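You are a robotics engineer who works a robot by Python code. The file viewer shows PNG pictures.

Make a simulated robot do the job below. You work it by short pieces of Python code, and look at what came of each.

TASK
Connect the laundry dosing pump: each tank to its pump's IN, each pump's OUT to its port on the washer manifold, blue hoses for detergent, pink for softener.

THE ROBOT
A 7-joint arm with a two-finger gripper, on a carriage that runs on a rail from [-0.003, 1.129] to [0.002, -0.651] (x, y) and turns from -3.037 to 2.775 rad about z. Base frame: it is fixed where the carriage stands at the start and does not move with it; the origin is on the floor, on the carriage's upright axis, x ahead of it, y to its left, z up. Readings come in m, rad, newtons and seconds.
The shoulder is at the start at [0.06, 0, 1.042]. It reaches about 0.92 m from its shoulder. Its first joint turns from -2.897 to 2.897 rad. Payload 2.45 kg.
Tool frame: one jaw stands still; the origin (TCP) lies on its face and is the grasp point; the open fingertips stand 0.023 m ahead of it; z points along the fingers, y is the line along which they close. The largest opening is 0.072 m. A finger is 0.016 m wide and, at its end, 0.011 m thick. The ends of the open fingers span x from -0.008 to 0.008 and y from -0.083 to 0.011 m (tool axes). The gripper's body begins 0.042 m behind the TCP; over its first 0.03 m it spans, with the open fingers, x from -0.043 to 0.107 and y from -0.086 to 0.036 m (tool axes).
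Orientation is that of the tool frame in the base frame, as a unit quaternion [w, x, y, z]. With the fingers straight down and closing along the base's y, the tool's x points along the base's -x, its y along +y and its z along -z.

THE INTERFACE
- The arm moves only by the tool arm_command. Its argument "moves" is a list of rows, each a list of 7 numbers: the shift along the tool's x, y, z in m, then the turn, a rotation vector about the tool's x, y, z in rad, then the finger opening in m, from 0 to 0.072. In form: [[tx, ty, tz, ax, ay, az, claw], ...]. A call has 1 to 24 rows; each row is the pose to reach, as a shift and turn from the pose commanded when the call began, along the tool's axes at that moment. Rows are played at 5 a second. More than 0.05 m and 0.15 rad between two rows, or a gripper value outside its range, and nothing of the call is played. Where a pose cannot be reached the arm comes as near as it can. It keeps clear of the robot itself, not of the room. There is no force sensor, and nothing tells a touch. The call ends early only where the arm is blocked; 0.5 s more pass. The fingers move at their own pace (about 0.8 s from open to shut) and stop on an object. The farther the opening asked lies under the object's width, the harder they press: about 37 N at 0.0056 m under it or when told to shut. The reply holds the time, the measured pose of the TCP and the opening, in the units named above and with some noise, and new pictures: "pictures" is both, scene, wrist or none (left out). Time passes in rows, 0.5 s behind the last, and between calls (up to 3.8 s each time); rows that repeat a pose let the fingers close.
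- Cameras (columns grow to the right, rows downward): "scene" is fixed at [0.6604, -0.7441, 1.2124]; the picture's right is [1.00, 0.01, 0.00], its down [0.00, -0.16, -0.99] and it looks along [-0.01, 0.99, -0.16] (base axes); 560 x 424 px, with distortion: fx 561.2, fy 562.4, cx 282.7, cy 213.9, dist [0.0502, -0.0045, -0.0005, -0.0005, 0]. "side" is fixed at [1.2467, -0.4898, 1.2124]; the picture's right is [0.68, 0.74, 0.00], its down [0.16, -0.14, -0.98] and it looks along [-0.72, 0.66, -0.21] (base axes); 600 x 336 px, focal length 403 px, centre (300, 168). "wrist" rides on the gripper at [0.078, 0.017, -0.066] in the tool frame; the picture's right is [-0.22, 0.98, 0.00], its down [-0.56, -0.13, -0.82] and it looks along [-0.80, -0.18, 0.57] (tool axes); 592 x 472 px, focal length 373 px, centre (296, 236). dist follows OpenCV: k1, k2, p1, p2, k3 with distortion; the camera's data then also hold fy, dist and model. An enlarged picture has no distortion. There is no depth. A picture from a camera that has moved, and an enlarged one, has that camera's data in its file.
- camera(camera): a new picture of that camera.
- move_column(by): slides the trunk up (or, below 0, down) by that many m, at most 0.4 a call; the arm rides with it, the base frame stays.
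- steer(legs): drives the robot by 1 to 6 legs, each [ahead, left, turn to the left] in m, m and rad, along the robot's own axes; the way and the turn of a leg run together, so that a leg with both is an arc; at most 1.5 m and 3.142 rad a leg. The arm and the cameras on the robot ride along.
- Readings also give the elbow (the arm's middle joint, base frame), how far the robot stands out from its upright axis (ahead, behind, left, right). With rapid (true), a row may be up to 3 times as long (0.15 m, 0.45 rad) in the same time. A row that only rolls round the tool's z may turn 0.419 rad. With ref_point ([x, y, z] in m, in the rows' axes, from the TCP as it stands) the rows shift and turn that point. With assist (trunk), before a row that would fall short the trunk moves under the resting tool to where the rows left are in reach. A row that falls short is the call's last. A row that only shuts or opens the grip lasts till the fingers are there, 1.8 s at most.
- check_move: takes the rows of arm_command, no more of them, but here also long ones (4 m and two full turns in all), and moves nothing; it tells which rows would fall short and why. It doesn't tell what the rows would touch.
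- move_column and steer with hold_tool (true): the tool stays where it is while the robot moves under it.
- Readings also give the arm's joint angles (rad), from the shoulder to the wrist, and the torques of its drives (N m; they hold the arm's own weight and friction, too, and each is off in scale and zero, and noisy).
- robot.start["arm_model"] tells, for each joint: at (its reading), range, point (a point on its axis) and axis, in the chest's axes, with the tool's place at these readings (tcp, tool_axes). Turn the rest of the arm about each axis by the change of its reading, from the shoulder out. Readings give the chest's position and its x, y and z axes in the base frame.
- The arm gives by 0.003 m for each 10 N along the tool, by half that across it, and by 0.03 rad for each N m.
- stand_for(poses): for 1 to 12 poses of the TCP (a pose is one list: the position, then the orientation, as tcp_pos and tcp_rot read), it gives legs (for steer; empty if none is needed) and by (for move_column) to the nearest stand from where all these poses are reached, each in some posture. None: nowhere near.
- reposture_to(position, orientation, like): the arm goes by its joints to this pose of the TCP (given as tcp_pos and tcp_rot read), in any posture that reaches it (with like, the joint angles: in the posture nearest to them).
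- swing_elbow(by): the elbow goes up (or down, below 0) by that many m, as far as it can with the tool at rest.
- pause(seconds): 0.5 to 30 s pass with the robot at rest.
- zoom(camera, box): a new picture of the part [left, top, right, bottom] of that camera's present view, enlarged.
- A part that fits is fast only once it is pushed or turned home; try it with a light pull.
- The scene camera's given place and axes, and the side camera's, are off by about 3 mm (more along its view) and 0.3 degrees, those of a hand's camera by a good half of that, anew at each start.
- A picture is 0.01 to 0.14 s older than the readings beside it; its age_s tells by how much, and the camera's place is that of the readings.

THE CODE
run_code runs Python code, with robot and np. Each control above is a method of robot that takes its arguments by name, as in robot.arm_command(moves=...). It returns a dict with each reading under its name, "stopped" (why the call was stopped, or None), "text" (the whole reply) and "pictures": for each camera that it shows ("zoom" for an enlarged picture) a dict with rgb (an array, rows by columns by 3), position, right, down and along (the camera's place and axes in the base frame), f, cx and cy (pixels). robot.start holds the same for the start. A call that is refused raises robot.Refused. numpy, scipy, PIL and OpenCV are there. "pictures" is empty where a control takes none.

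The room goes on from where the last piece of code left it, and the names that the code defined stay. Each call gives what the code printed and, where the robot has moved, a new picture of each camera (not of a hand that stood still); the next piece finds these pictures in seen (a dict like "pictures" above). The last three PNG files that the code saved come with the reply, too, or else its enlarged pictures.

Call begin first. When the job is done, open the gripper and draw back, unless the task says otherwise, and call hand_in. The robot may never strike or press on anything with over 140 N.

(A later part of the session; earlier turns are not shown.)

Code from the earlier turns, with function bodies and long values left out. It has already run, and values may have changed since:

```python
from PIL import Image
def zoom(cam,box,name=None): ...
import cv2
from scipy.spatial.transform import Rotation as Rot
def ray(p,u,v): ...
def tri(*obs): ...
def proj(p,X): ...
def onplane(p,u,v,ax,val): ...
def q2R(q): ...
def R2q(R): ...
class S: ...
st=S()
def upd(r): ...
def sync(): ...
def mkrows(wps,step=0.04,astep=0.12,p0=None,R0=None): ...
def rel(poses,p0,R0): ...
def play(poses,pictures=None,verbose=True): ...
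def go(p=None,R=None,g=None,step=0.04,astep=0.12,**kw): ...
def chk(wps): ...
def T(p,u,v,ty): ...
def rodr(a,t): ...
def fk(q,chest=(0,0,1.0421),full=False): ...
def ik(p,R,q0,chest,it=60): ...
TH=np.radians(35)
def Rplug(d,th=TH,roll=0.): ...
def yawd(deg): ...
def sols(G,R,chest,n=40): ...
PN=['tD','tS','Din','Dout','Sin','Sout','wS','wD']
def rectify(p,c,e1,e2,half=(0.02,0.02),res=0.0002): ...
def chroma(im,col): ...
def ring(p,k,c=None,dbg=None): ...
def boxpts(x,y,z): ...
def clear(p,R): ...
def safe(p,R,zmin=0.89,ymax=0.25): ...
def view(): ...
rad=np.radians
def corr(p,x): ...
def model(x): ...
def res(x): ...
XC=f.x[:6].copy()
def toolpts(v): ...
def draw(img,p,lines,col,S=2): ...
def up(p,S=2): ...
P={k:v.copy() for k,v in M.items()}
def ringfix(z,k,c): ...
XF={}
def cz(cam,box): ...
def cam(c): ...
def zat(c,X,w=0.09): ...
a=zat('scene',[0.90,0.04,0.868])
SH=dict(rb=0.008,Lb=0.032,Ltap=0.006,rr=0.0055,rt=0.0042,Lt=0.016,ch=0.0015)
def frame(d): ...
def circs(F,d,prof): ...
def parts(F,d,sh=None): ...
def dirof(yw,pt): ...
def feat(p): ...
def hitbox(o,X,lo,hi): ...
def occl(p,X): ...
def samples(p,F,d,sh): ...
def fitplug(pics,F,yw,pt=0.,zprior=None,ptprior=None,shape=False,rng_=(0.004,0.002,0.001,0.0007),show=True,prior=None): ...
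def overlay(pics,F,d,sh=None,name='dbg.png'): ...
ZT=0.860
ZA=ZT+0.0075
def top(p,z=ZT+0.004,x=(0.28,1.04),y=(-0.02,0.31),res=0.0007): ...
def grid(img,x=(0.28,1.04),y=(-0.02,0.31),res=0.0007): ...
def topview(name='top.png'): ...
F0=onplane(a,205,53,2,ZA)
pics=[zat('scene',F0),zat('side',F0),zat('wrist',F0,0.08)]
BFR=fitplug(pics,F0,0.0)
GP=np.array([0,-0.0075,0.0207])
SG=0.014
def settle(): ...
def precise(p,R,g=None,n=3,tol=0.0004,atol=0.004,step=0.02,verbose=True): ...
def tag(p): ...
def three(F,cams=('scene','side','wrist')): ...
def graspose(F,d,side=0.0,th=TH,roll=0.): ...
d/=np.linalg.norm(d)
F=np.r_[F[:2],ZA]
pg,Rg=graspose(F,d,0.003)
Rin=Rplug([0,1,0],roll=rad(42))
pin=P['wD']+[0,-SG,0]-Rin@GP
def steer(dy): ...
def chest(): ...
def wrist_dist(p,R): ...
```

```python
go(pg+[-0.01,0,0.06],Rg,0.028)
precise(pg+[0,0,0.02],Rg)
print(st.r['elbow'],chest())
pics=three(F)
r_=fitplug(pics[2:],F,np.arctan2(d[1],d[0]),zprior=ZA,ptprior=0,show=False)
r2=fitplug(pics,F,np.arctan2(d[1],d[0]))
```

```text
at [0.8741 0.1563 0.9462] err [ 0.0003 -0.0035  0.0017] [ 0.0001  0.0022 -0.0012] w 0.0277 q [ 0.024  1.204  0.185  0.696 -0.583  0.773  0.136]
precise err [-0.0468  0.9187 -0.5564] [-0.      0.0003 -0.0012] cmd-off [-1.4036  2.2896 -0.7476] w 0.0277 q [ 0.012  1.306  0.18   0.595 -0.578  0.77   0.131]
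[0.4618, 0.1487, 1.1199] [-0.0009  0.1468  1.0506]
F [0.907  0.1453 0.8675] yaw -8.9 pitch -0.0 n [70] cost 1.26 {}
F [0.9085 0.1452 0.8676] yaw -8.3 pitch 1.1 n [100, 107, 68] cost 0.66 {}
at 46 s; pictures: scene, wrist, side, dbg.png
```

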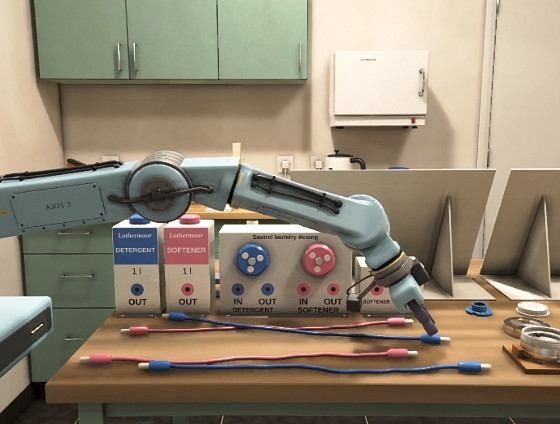

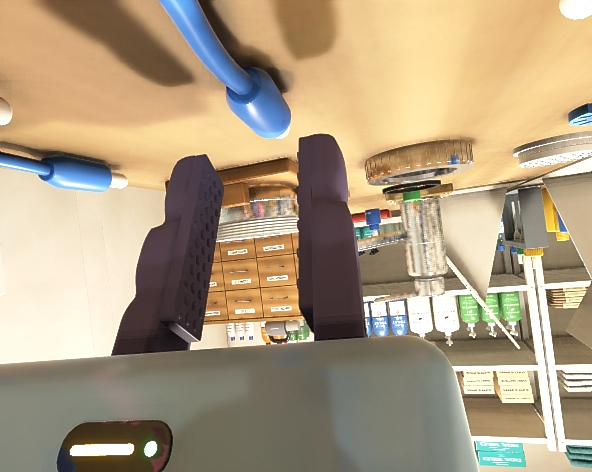

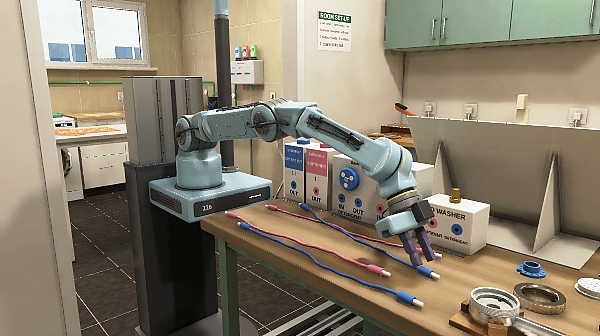

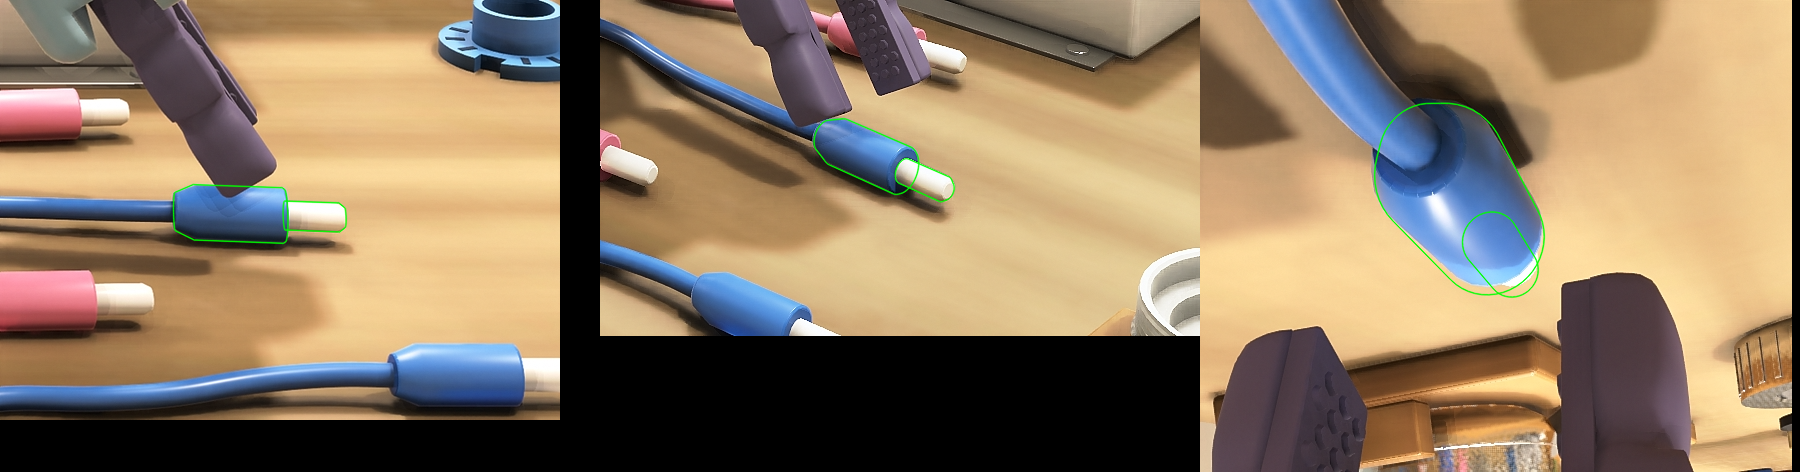

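```python
def precise(p,R,g=None,n=3,tol=0.0004,atol=0.004,step=0.02,verbose=True):
    p=np.array(p,float)
    off=st.p-st.pm;offR=st.R@st.Rm.T
    if np.linalg.norm(p-st.pm)>0.04: off=off*0.5
    go(p+off,offR@R,g,step=step,verbose=False)
    for i in range(n):
        e=p-st.pm;ea=Rot.from_matrix(R@st.Rm.T).as_rotvec()
        if np.linalg.norm(e)<tol and np.linalg.norm(ea)<atol: break
        go(st.p+0.8*e,Rot.from_rotvec(0.6*ea).as_matrix()@st.R,verbose=False)
    if verbose: print('precise err mm',(st.pm-p)*1000,Rot.from_matrix(st.Rm@R.T).as_rotvec(),'cmd-off',(st.p-p)*1000,'w',st.w,'q',st.q)
yw=rad(-7.2)
rw=fitplug(pics[2:],F,yw,ptprior=0,prior=lambda x:[(x[3]-yw)/0.002,(x[0]-0.9083)/0.0003],show=False)
F=np.r_[rw[0][:2],ZA];d=yawd(-7.2)
pg,Rg=graspose(F,d,0.002)
precise(pg+[0,0,0.003],Rg,step=0.01)
pics=three(F)
rw=fitplug(pics[2:],F,yw,ptprior=0,prior=lambda x:[(x[3]-yw)/0.002,(x[0]-0.9083)/0.0003],show=False)
overlay(pics,rw[0],rw[1])
```

```text
F [0.9091 0.1449 0.8662] yaw -7.3 pitch -0.1 n [72] cost 0.35 {}
precise err mm [ 0.3485 -0.7281  0.0436] [-0.0001  0.0003 -0.0003] cmd-off [-1.4732  1.5984 -0.3757] w 0.0277 q [ 0.012  1.335  0.173  0.578 -0.576  0.754  0.143]
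F [0.9087 0.1462 0.8684] yaw -7.2 pitch -0.1 n [39] cost 0.68 {}
at 48 s; pictures: scene, wrist, side, dbg.png
```

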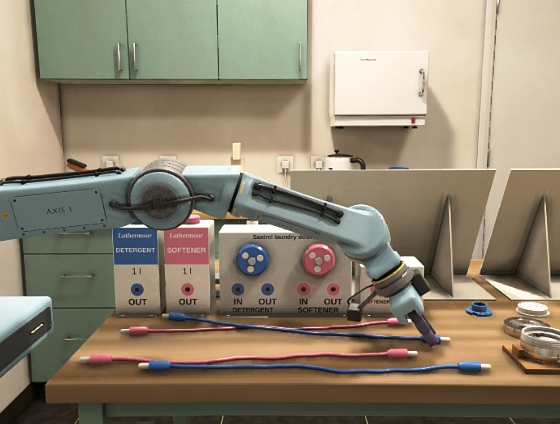

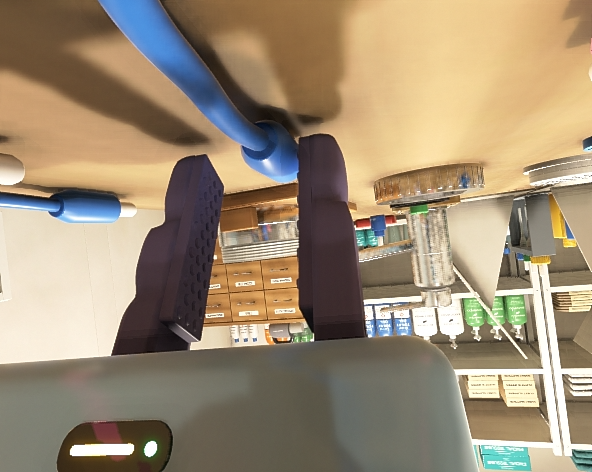

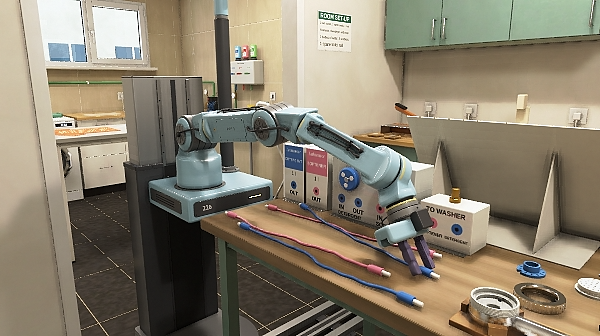

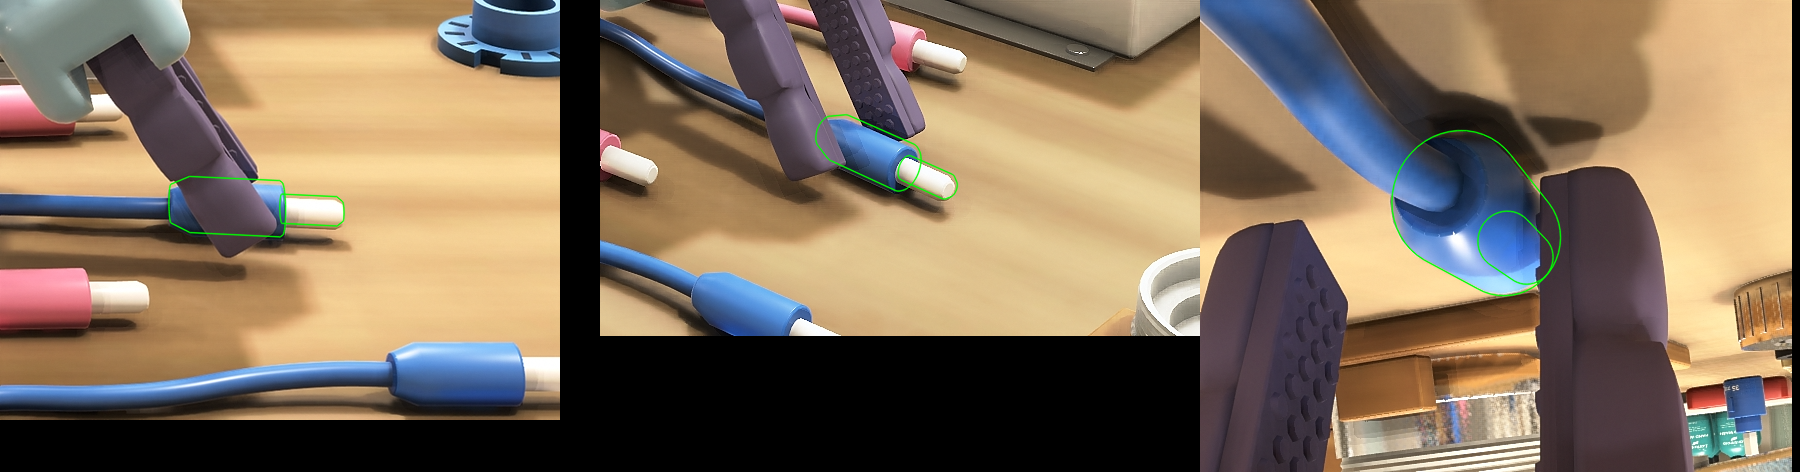

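```python
precise(pg+[0,0,-0.001]-Rg[:,1]*0.0007,Rg,step=0.01)
def grip(g,n=1):
    r=play([(st.p,st.R,g)]*n,verbose=False);print('width',st.w,'tcp',st.pm)
grip(0.019);grip(0.0,2)
pics=three(F)
Fh=st.pm+st.Rm@(GP+SG*np.array([-np.cos(TH),0,np.sin(TH)]))
print(Fh)
overlay(pics,Fh,d)
```

```text
precise err mm [-1.3637 -0.1336 -1.1564] [-0.0005 -0.006  -0.0003] cmd-off [-2.1488  0.5673 -2.6838] w 0.0277 q [ 0.014  1.332  0.169  0.604 -0.572  0.719  0.161]
width 0.0181 tcp [0.8832 0.155  0.8841]
width 0.0138 tcp [0.8833 0.155  0.8841]
[0.9082 0.1444 0.8673]
at 52 s; pictures: scene, wrist, side, dbg.png
```

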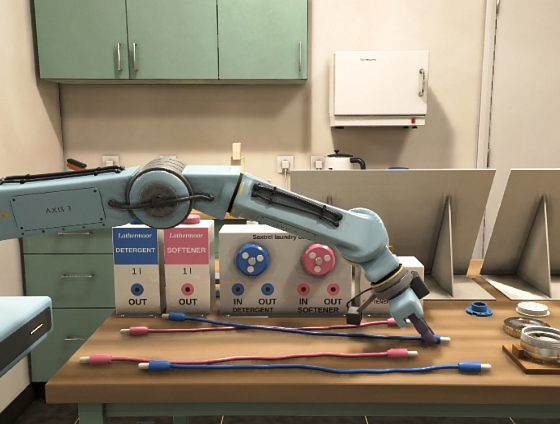

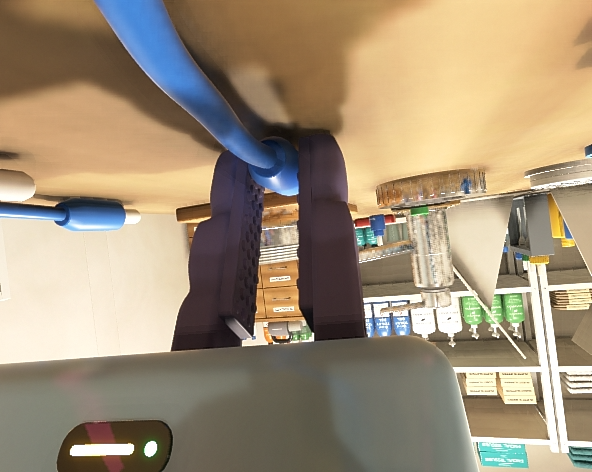

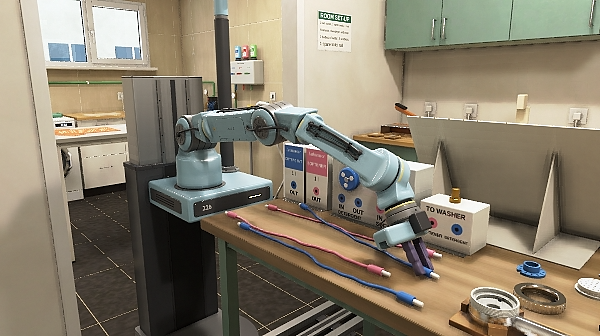

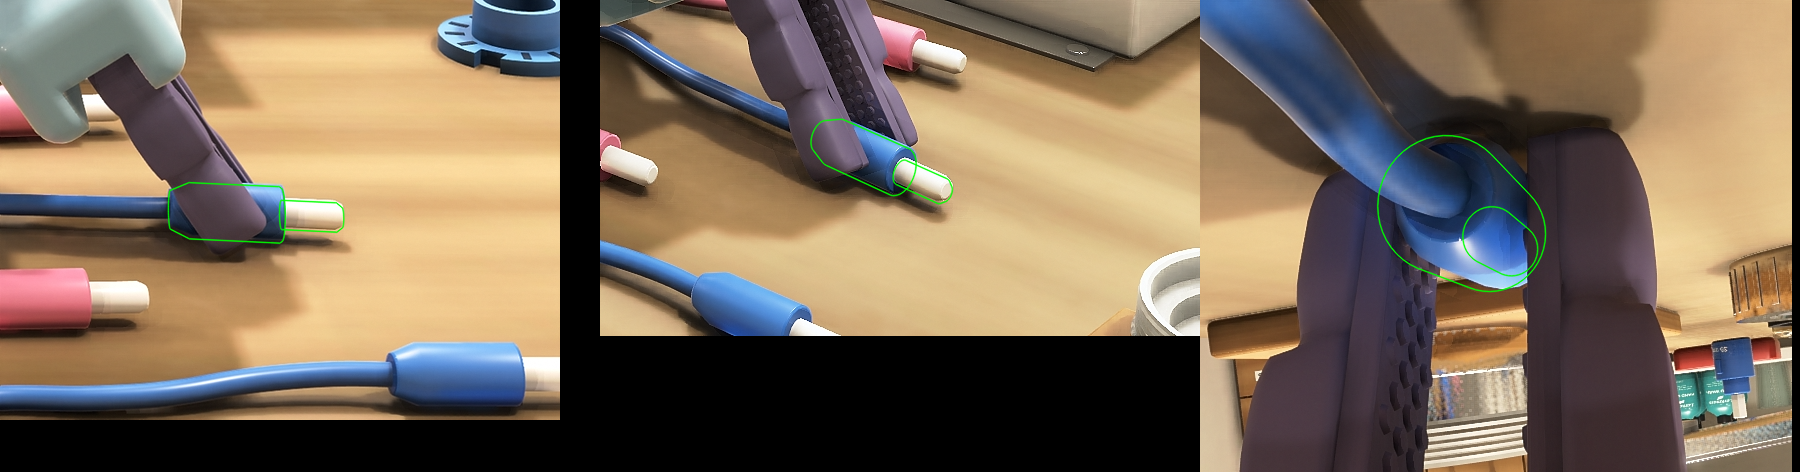

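```python
go(st.p+[-0.01,0,0.055],step=0.02)
DT=np.array([-np.cos(TH),0,np.sin(TH)])
H=dict(F=GP+SG*DT+[0,0.0008,0],d=DT.copy())
def inhand(): return st.pm+st.Rm@H['F'],st.Rm@H['d']
def ang(d): return np.arctan2(d[1],d[0]),np.arcsin(d[2]/np.linalg.norm(d))
def totool(F,d):
    Ft=st.Rm.T@(F-st.pm);dt=st.Rm.T@d
    print('  tool F',Ft*1000,'tip',(Ft+0.016*dt)*1000,'tilt %.1f lat %.1f'%(np.degrees(np.arctan2(dt[2],-dt[0])),np.degrees(np.arcsin(dt[1]))));return Ft,dt
Fh,dh=inhand();totool(Fh,dh)
pics=three(Fh)
pics[2]=tag(zat('wrist',Fh-0.02*dh,0.03))
ra=fitplug(pics[:2],Fh,*ang(dh),rng_=(0.002,0.001,0.0007),show=False);totool(*ra[:2])
Image.fromarray(up(pics[2])).save('w.png')
overlay(pics,*ra[:2])
```

```text
at [0.8742 0.1557 0.9376] err [ 0.0018 -0.0017  0.0018] [0.0005 0.0015 0.0001] w 0.0138 q [ 0.019  1.206  0.164  0.717 -0.565  0.742  0.157]
  tool F [-11.4681  -6.7     28.7301] tip [-24.5746  -6.7     37.9073] tilt 35.0 lat -0.0
F [0.8985 0.1455 0.9217] yaw -7.8 pitch -0.9 n [75, 67] cost 0.43 {}
  tool F [-11.6474  -7.0403  27.628 ] tip [-24.6136  -7.218   37.0007] tilt 35.9 lat -0.6
at 53 s; pictures: scene, wrist, side, w.png, dbg.png
```

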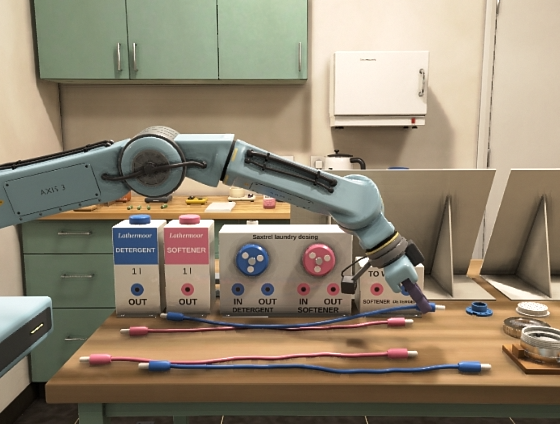

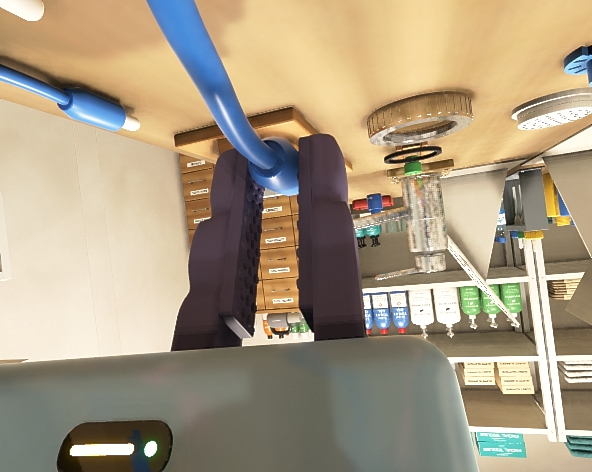

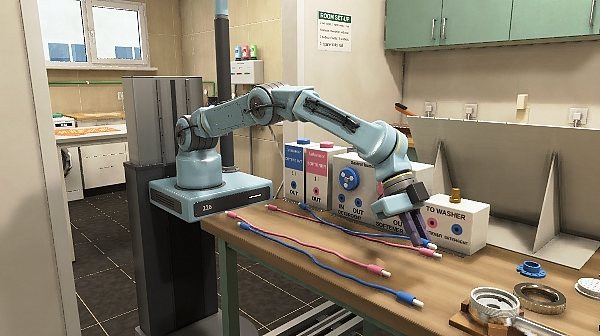

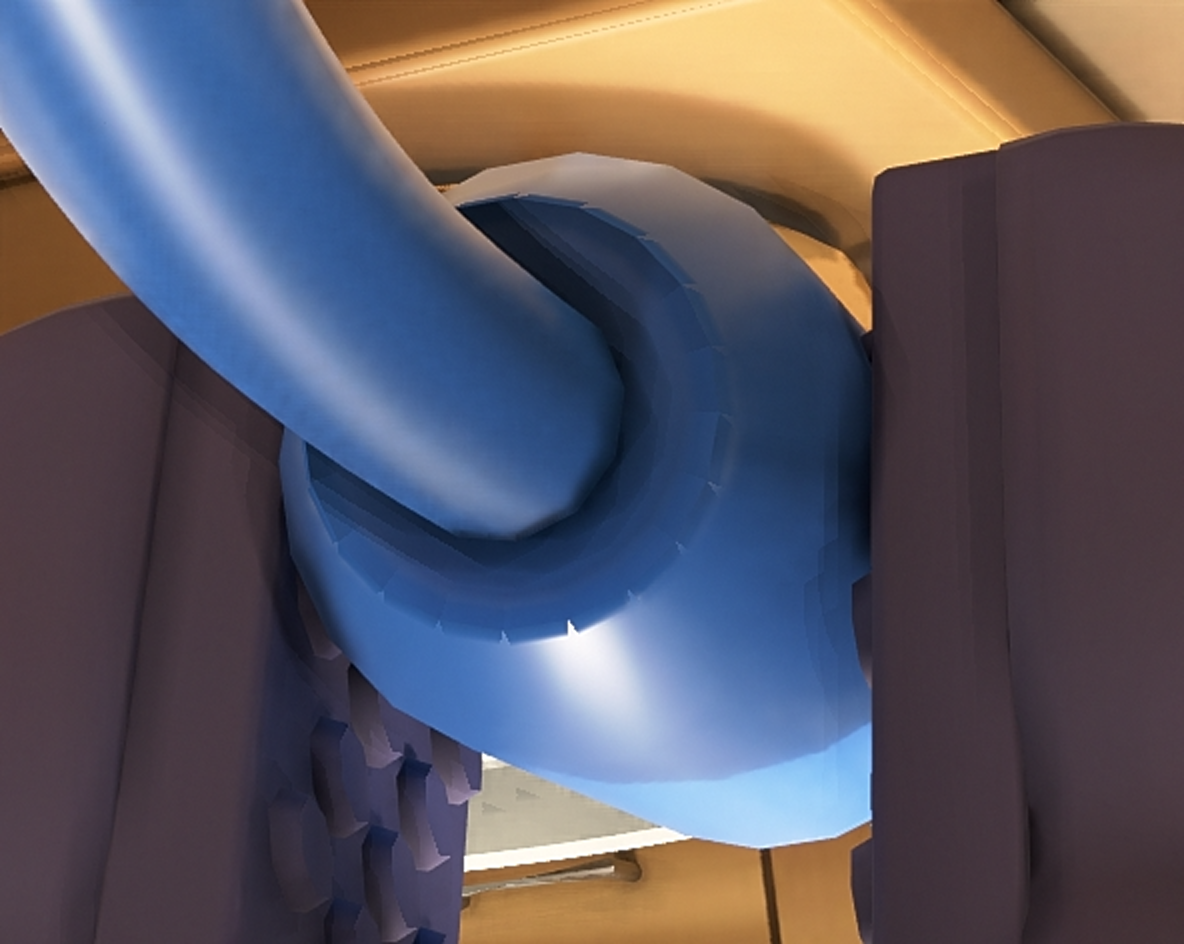

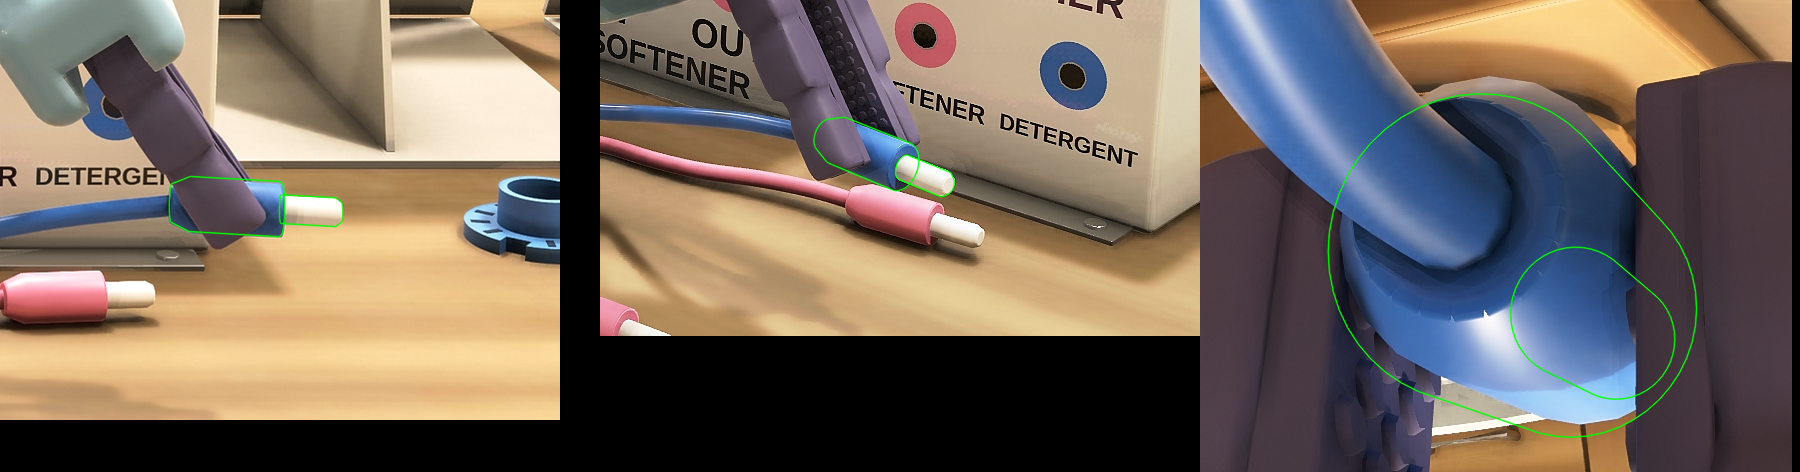

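```python
def wristfit(p,F,d,rng_=(0.0012,0.0007,0.0004),show=True):
    y0,p0=ang(d)
    return fitplug([p],F,y0,p0,rng_=rng_,show=show,prior=lambda x:[(x[3]-y0)/0.001,(x[4]-p0)/0.001,((x[:3]-F)@d)/0.00005])
rb_=wristfit(pics[2],ra[0]+[0,0.0006,-0.0008],ra[1]);Ft,dt=totool(*rb_[:2])
o,dd=ray(pics[2],520/2,418/2);rear=rb_[0]-SH['Lb']*rb_[1]
Xr=o+dd*((rear-o)@rb_[1])/(dd@rb_[1]);print('rear by hand - fit',(Xr-rear)*1000)
H['F']=Ft;H['d']=dt*[1,0,1]/np.linalg.norm(dt*[1,0,1])
def Rins(roll,dvec=(0,1,0)):
    th=np.arctan2(H['d'][2],-H['d'][0]);return Rplug(dvec,th,roll)
def poseF(F,R): return np.array(F)-R@H['F']
Rin=Rins(rad(42))
Fw=P['wD']+[0,-0.06,0.015]
wp=[(poseF([0.885,0.16,0.94],Rins(rad(10),yawd(25))),Rins(rad(10),yawd(25)),0),(poseF([0.88,0.19,0.935],Rins(rad(28),yawd(60))),Rins(rad(28),yawd(60)),0),(poseF(Fw,Rin),Rin,0)]
for p_,R_,_ in wp: print(wrist_dist(p_,R_),clear(p_,R_))
chk(wp)
```

```text
F [0.8985 0.1462 0.921 ] yaw -7.8 pitch -0.9 n [20] cost 0.3 {}
  tool F [-11.1836  -6.3815  28.1716] tip [-24.1491  -6.5578  37.5453] tilt 35.9 lat -0.6
rear by hand - fit [-0.007  -0.0241 -0.2419]
0.6932894988066951 {'cam': (0.9406, 0.1492), 'black': (1.015, 0.1899), 'blue': (0.9705, 0.1887), 'fing': (0.93, 0.1735), 'wrist': (1.0089, 0.204)}
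0.6845221045451764 {'cam': (0.9223, 0.1063), 'black': (0.9934, 0.2048), 'blue': (0.951, 0.1929), 'fing': (0.9206, 0.1934), 'wrist': (0.9807, 0.1972)}
0.7117511331933584 {'cam': (0.9028, 0.0982), 'black': (0.9664, 0.2057), 'blue': (0.9286, 0.1928), 'fing': (0.9082, 0.2195), 'wrist': (0.9495, 0.1716)}
every row is in reach
at 53 s; pictures: scene, wrist, side, dbg.png
```

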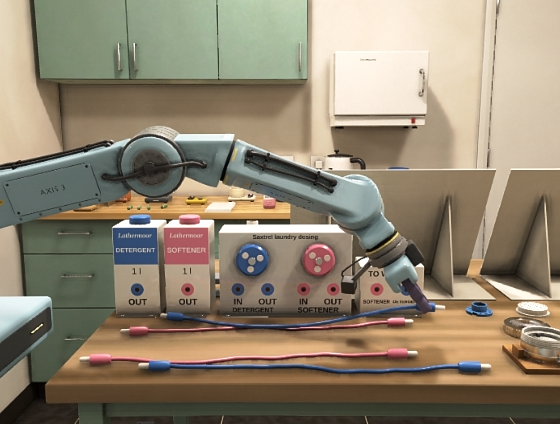

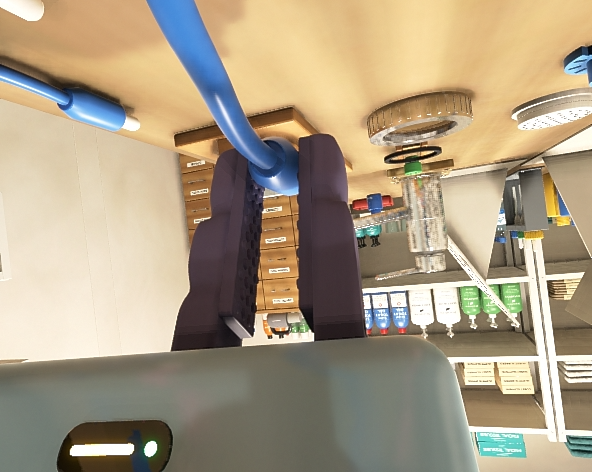

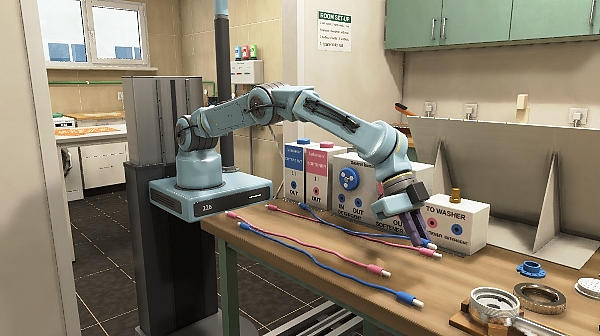

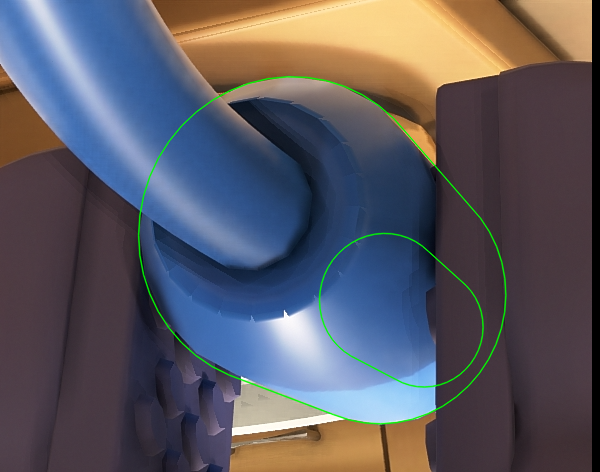

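```python
play(mkrows(wp,0.02,0.1))
print(st.r['elbow'])
Fh,dh=inhand()
pics=three(Fh+0.02*dh)
overlay(pics,Fh,dh)
```

```text
at [0.8681 0.198  0.933 ] err [ 0.0006 -0.0015  0.0001] [ 0.0056 -0.0027  0.0012] w 0.0138 q [ 0.374  1.468  1.208  0.71  -0.74   0.801 -2.114]
[0.4509, 0.0324, 1.08]
at 59 s; pictures: scene, wrist, side, dbg.png
```

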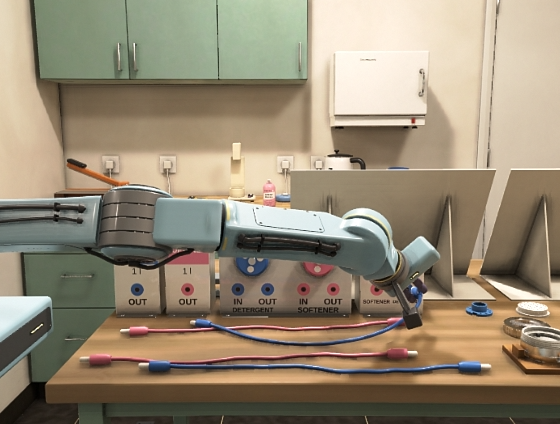

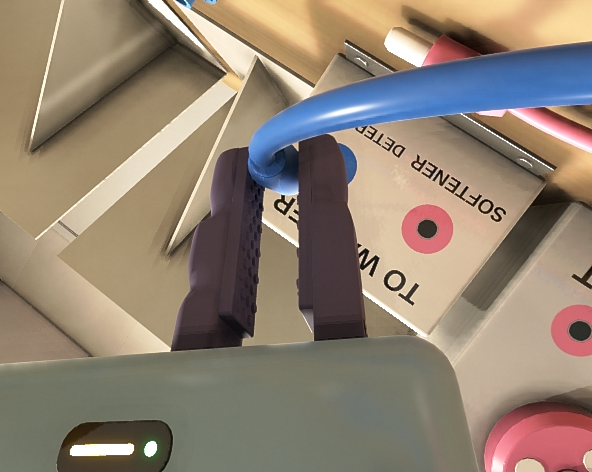

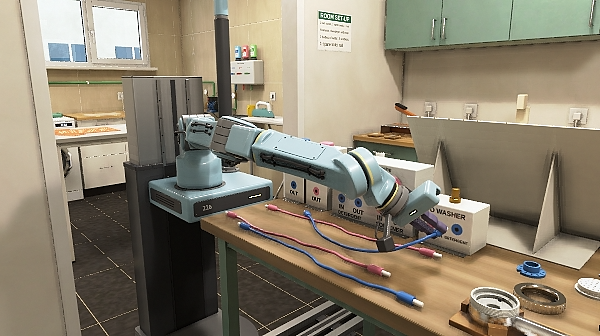

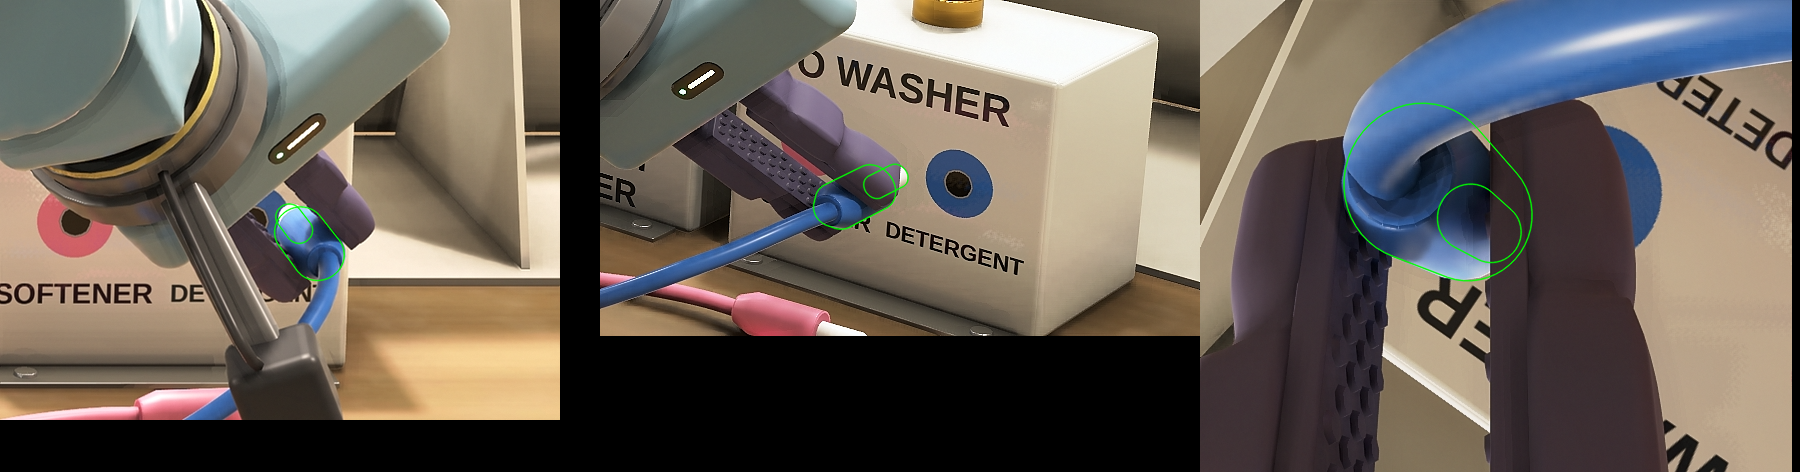

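```python
def ringoff(keys):
    out={}
    for k in keys:
        try: z=zat('wrist',P[k],0.06)
        except Exception as e: print(k,e);continue
        o=ring(z,k)
        if o is not None:
            print(k,'off mm',(o[1]-P[k])*1000,'r',round(o[2]*1000,2),'rms',round(o[3],2))
            if o[3]<1.5: out[k]=o[1]-P[k]
    return out
precise(poseF(P['wD']+[0,-0.03,0],Rin),Rin,step=0.01)
ro=ringoff(['wS','Sout'])
Fh,dh=inhand();print(Fh-P['wD'],dh)
pics=three(Fh+0.01*dh)
rf=fitplug(pics[:2],Fh,*ang(dh),rng_=(0.002,0.001,0.0007),show=False);print('fixed cams',(rf[0]-P['wD'])*1000)
overlay(pics,Fh,dh)
```

```text
precise err mm [-1.6517  1.0533 -0.5267] [ 0.0027  0.0006 -0.0052] cmd-off [-1.3242  1.6589 -0.3293] w 0.0138 q [ 0.337  1.478  1.185  0.74  -0.735  0.726 -2.047]
wS off mm [0.6748 0.     0.226 ] r 11.92 rms 0.22
[-0.0015 -0.029  -0.0005] [0.0052 1.     0.0027]
F [0.8827 0.2529 0.9106] yaw 87.8 pitch 2.3 n [25, 10] cost 0.29 {}
fixed cams [ -0.4251 -32.1963   0.534 ]
at 64 s; pictures: scene, wrist, side, dbg.png
```

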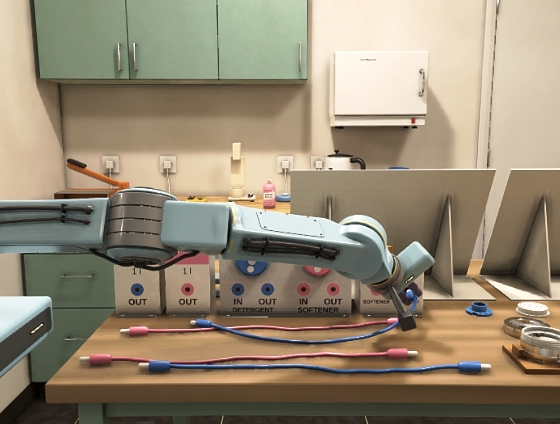

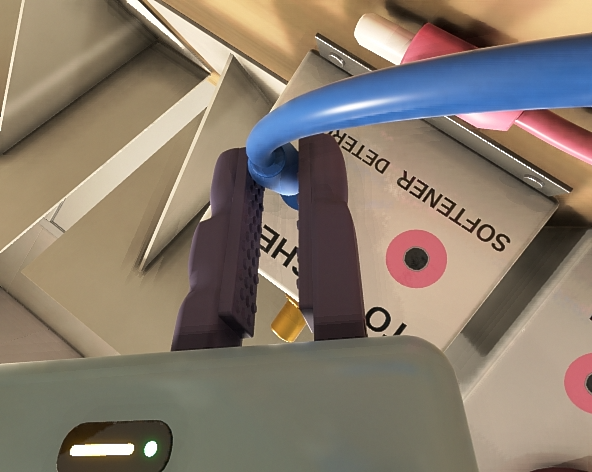

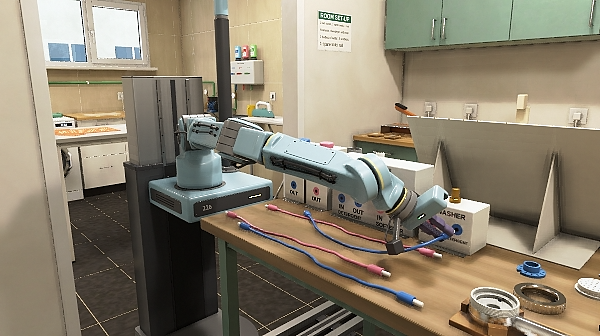

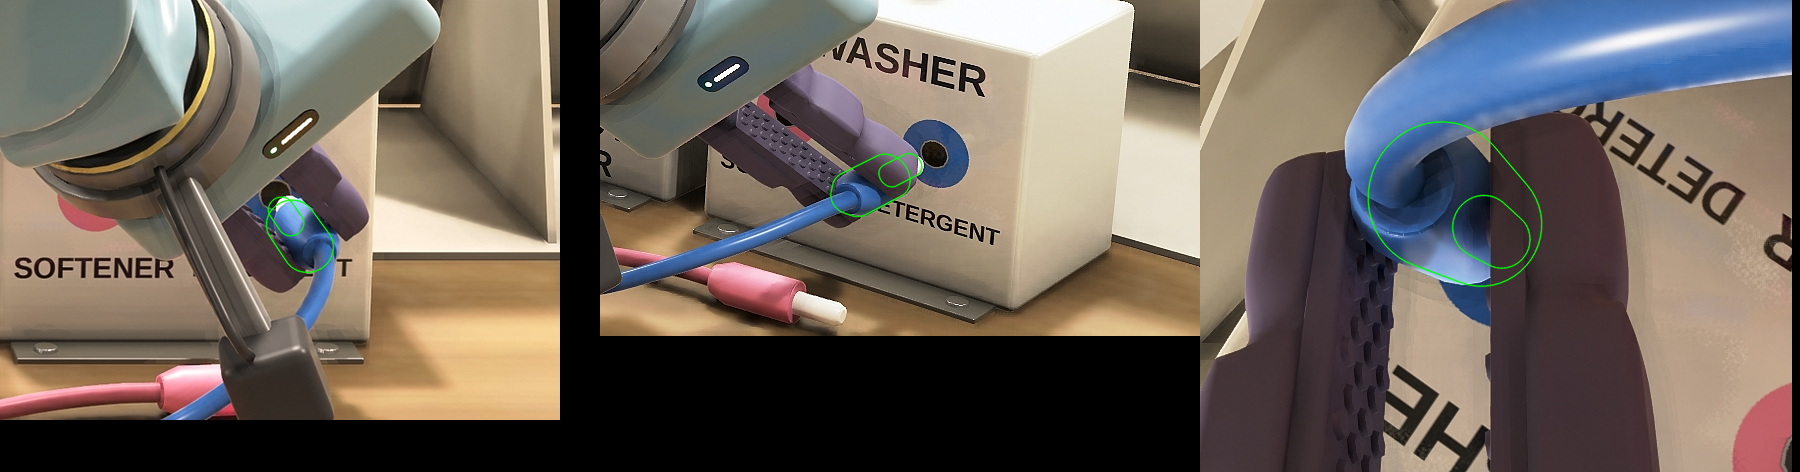

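```python
tgt=poseF(P['wD']+[0,-0.03,0],Rin)
for i in range(4):
    settle();p=robot.camera(camera='wrist')['pictures']['wrist']
    C=np.stack([p['right'],p['down'],p['along']],1)
    print((st.pm-tgt)*1000,Rot.from_matrix(st.Rm@Rin.T).as_rotvec(),st.Rm.T@(p['position']-st.pm),(st.Rm.T@C).ravel(),st.r['clock'],chest())
```

```text
[-1.5517  0.8533 -0.3267] [ 0.0027  0.0006 -0.0052] [ 0.0788  0.0159 -0.065 ] [-0.2156 -0.557  -0.8021  0.9764 -0.1227 -0.1772  0.0002 -0.8214  0.5704] 64.4 [-0.0009  0.1468  1.0506]
[-1.5517  0.8533 -0.3267] [ 0.0027  0.0006 -0.0052] [ 0.0787  0.0159 -0.0649] [-0.2156 -0.557  -0.8021  0.9764 -0.1227 -0.1772  0.0002 -0.8214  0.5704] 64.9 [-0.0009  0.1468  1.0506]
[-1.5517  0.8533 -0.3267] [ 0.0027  0.0006 -0.0052] [ 0.0787  0.0159 -0.0649] [-0.2156 -0.557  -0.8021  0.9764 -0.1227 -0.1772  0.0002 -0.8214  0.5704] 65.4 [-0.0009  0.1468  1.0506]
[-1.5517  0.8533 -0.3267] [ 0.0027  0.0006 -0.0052] [ 0.0787  0.0159 -0.0649] [-0.2156 -0.557  -0.8021  0.9764 -0.1227 -0.1772  0.0002 -0.8214  0.5704] 65.9 [-0.0009  0.1468  1.0506]
at 66 s; pictures: scene, wrist, side
```

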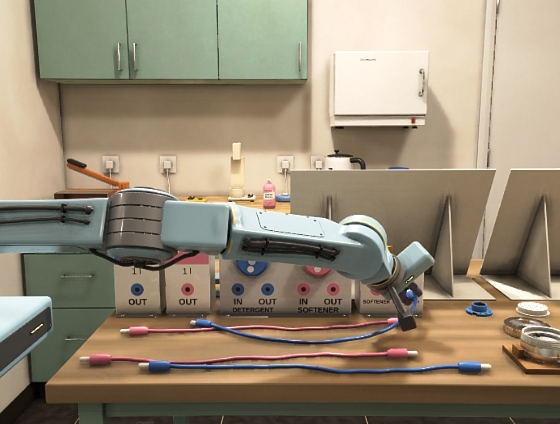

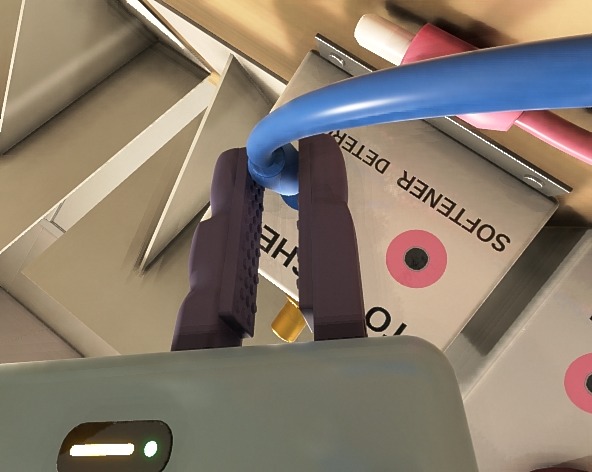

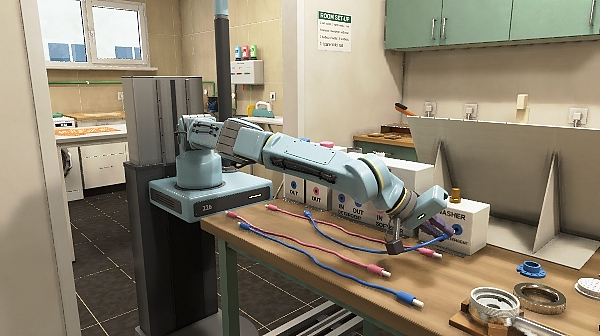

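```python
log=[]
def sample():
    z=robot.zoom(camera='wrist',box=[340,190,520,333])['pictures']['zoom'];zc=corr(z,XC)
    o=ring(zc,'wS');C=np.stack([z['right'],z['down'],z['along']],1)
    log.append(dict(cmd=st.p.copy(),Rc=st.R.copy(),pm=st.pm.copy(),Rm=st.Rm.copy(),cp=np.array(z['position']),C=C,ring=None if o is None else o[1]-P['wS'],r=None if o is None else o[2],q=st.q.copy()))
p0=st.p.copy()
sample()
for dv in [(0,-0.008,0),(0,0,0),(0.001,0,0),(0.002,0,0),(0.002,0,0.001),(0.002,0,0.002),(0,0,0),(0,-0.004,0),(0,0,0)]:
    go(p0+dv,verbose=False);sample()
cpos=np.mean([l['Rm'].T@(l['cp']-l['pm']) for l in log],0);cR=Rot.from_matrix([l['Rm'].T@l['C'] for l in log]).mean().as_matrix()
print(cpos,cR)
for l in log:
    Rt=l['C']@cR.T;pt=l['cp']-Rt@cpos
    print('cmd',np.round((l['cmd']-p0)*1000,1),'read',np.round((l['pm']-l['cmd'])*1000,1),'cam',np.round((pt-l['cmd'])*1000,1),np.round(Rot.from_matrix(Rt@l['Rc'].T).as_rotvec()*1000,1),'ring',np.round(l['ring']*1000,2),round(l['r']*1000,3))
```

```text
[ 0.0779  0.0161 -0.0651] [[-0.2163 -0.5578 -0.8013]
 [ 0.9763 -0.124  -0.1772]
 [-0.0005 -0.8206  0.5714]]
cmd [0. 0. 0.] read [-0.2 -0.8  0. ] cam [ 0.2 -1.3 -0.2] [ 4.4 -0.9 -5.3] ring [0.66 0.   0.22] 11.923
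cmd [ 0. -8.  0.] read [ 0.3 -1.4  1.4] cam [-0.7 -2.2  1.3] [ 3.7  0.7 -7. ] ring [0.64 0.   0.64] 11.966
cmd [0. 0. 0.] read [ 0.3 -2.5  1.1] cam [ 1.2 -1.6 -0.5] [ 2.1  0.5 -5.9] ring [ 2.54  0.   -0.57] 11.902
cmd [1. 0. 0.] read [ 0.2 -2.4 -0.2] cam [ 0.2 -2.   0.5] [ 2.5 -0.2 -6.3] ring [1.57 0.   0.33] 11.917
cmd [2. 0. 0.] read [-0.8 -1.3  0. ] cam [-0.2 -1.9  0.9] [ 4.8  1.6 -6.7] ring [1.06 0.   1.15] 11.983
cmd [2. 0. 1.] read [-0.8 -1.3 -1. ] cam [-0.2 -1.9 -0. ] [ 4.9  1.4 -6.4] ring [1.06 0.   1.17] 11.99
cmd [2. 0. 2.] read [ 0.3 -1.7 -0.1] cam [ 0.5 -0.4  0. ] [ 4.2  0.6 -6.4] ring [1.91 0.   0.92] 11.861
cmd [0. 0. 0.] read [ 0.7 -0.  -0.6] cam [ 0.6 -0.4 -1.2] [ 2.6  1.1 -5.4] ring [ 1.54  0.   -0.59] 11.905
cmd [ 0. -4.  0.] read [ 0.8 -1.9 -1. ] cam [-0.6 -2.1 -0.8] [ 4.2 -0.6 -7.2] ring [ 0.16  0.   -0.19] 12.003
cmd [0. 0. 0.] read [ 0.2 -0.9 -0.8] cam [-0.3 -0.5 -1. ] [ 2.4 -1.  -3.9] ring [ 0.53  0.   -0.43] 11.903
at 73 s; pictures: scene, wrist, side, 204_zoom.png, 206_zoom.png, 208_zoom.png
```

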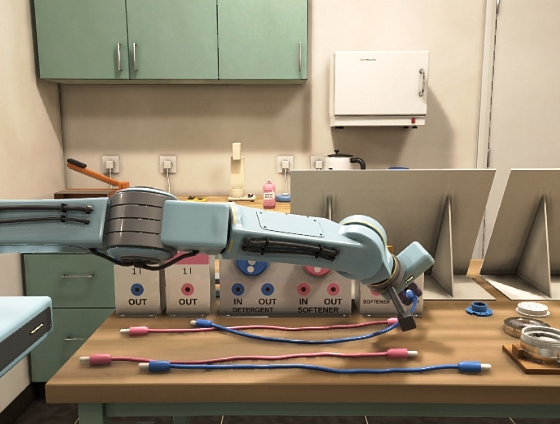

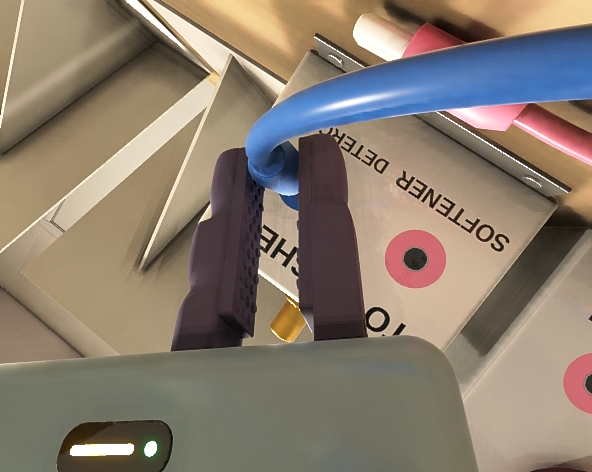

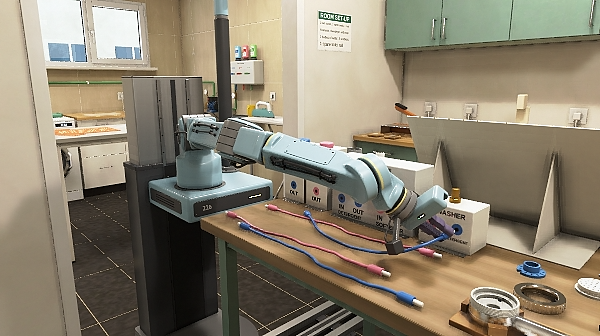

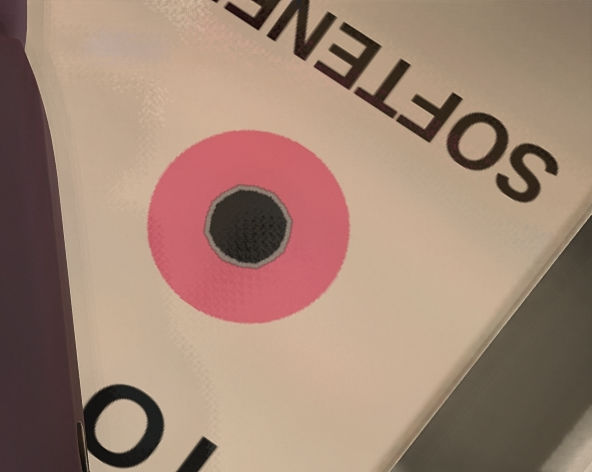

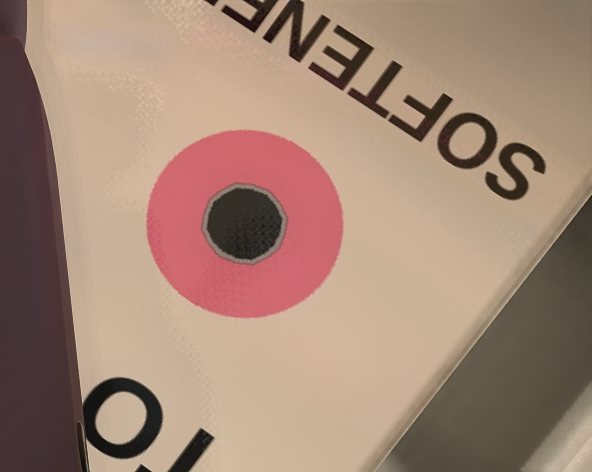

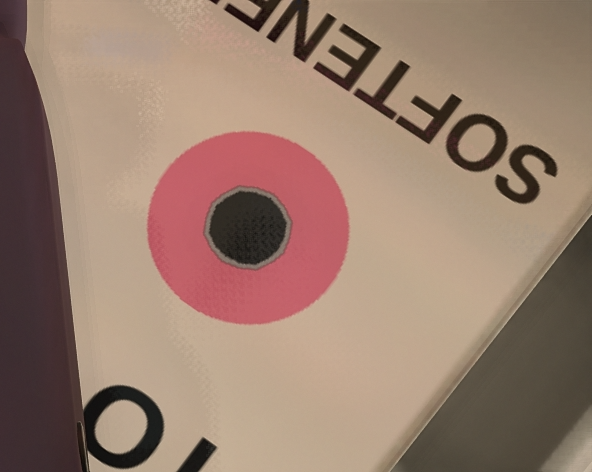

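```python
CPOS=np.array([0.078,0.0165,-0.0657]);CR=cR.copy()
def cz(c,box):
    z=robot.zoom(camera=c,box=[int(b) for b in box])['pictures']['zoom'];q=corr(z,XF[c])
    if c=='wrist':
        C=np.stack([z['right'],z['down'],z['along']],1);U,_,Vt=np.linalg.svd(C);Rt=U@Vt@CR.T
        q['tool']=(np.array(z['position'])-Rt@CPOS,Rt,st.w)
    return q
def tag(p):
    if 'tool' not in p: p['tool']=(st.pm.copy(),st.Rm.copy(),st.w)
    return p
def handfit(show=True,rng_=(0.0012,0.0007,0.0004)):
    Fh,dh=inhand();z=zat('wrist',Fh-0.02*dh,0.03);pt,Rt,_=z['tool']
    r=wristfit(z,pt+Rt@H['F'],Rt@H['d'],rng_=rng_,show=show)
    Ft=Rt.T@(r[0]-pt);print('  in-hand F',Ft*1000,'change',(Ft-H['F'])*1000);return Ft,z
PX=dict(zip(PN,0.6224+np.cumsum([0,0.095,0.095,0.056,0.068,0.056,0.082,0.056])-0.246))
print(PX)
def align(port,keys):
    """tip of the held plug minus port centre, seen in the wrist picture alone"""
    out=[]
    for k in keys:
        z=zat('wrist',P[k],0.06);o=ring(z,k)
        if o is None or o[3]>1.2: print(k,'no ring',None if o is None else o[3]);continue
        X=z['position']+(o[1]-z['position'])*0.012/o[2]+[PX[port]-PX[k],0,0]
        pt,Rt,_=z['tool'];tip=pt+Rt@(H['F']+0.016*H['d']);dd=Rt@H['d']
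        print(k,'tip-port mm',np.round((tip-X)*1000,2),'dir',dd,'r',round(o[2]*1000,2),'rms',round(o[3],2));out.append(np.r_[tip-X,dd])
    return np.mean(out,0) if out else None
H['F'],_=handfit()
e=align('wD',['wS'])
go(st.p+np.array([0,-0.004,0])-e[:3],step=0.005)
e=align('wD',['wS'])
Fh,dh=inhand()
a=zat('scene',P['wD']);b=zat('side',P['wD'])
Image.fromarray(np.hstack([cv2.resize(a['rgb'][110:310,140:420],(840,600),interpolation=cv2.INTER_CUBIC),cv2.resize(b['rgb'][68:268,160:440],(840,600),interpolation=cv2.INTER_CUBIC)])).save('c.png')
```

```text
{'tD': np.float64(0.37639999999999996), 'tS': np.float64(0.47139999999999993), 'Din': np.float64(0.5664), 'Dout': np.float64(0.6224), 'Sin': np.float64(0.6903999999999999), 'Sout': np.float64(0.7464), 'wS': np.float64(0.8284), 'wD': np.float64(0.8843999999999999)}
F [0.8827 0.2567 0.9098] yaw 89.8 pitch 0.1 n [21] cost 0.93 {}
  in-hand F [-11.4549  -7.4521  27.8159] change [-0.2713 -1.0706 -0.3558]
wS tip-port mm [ -0.45 -13.76   0.13] dir [0.003  1.     0.0015] r 11.9 rms 0.21
at [0.8676 0.2393 0.9172] err [ 0.001  -0.0017 -0.0003] [ 0.0036  0.0003 -0.006 ] w 0.0138 q [ 0.321  1.477  1.175  0.735 -0.73   0.716 -2.035]
wS tip-port mm [ 0.56 -4.78 -0.14] dir [0.004 1.    0.002] r 11.81 rms 0.18
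at 74 s; pictures: scene, wrist, side, dbg.png, c.png
```

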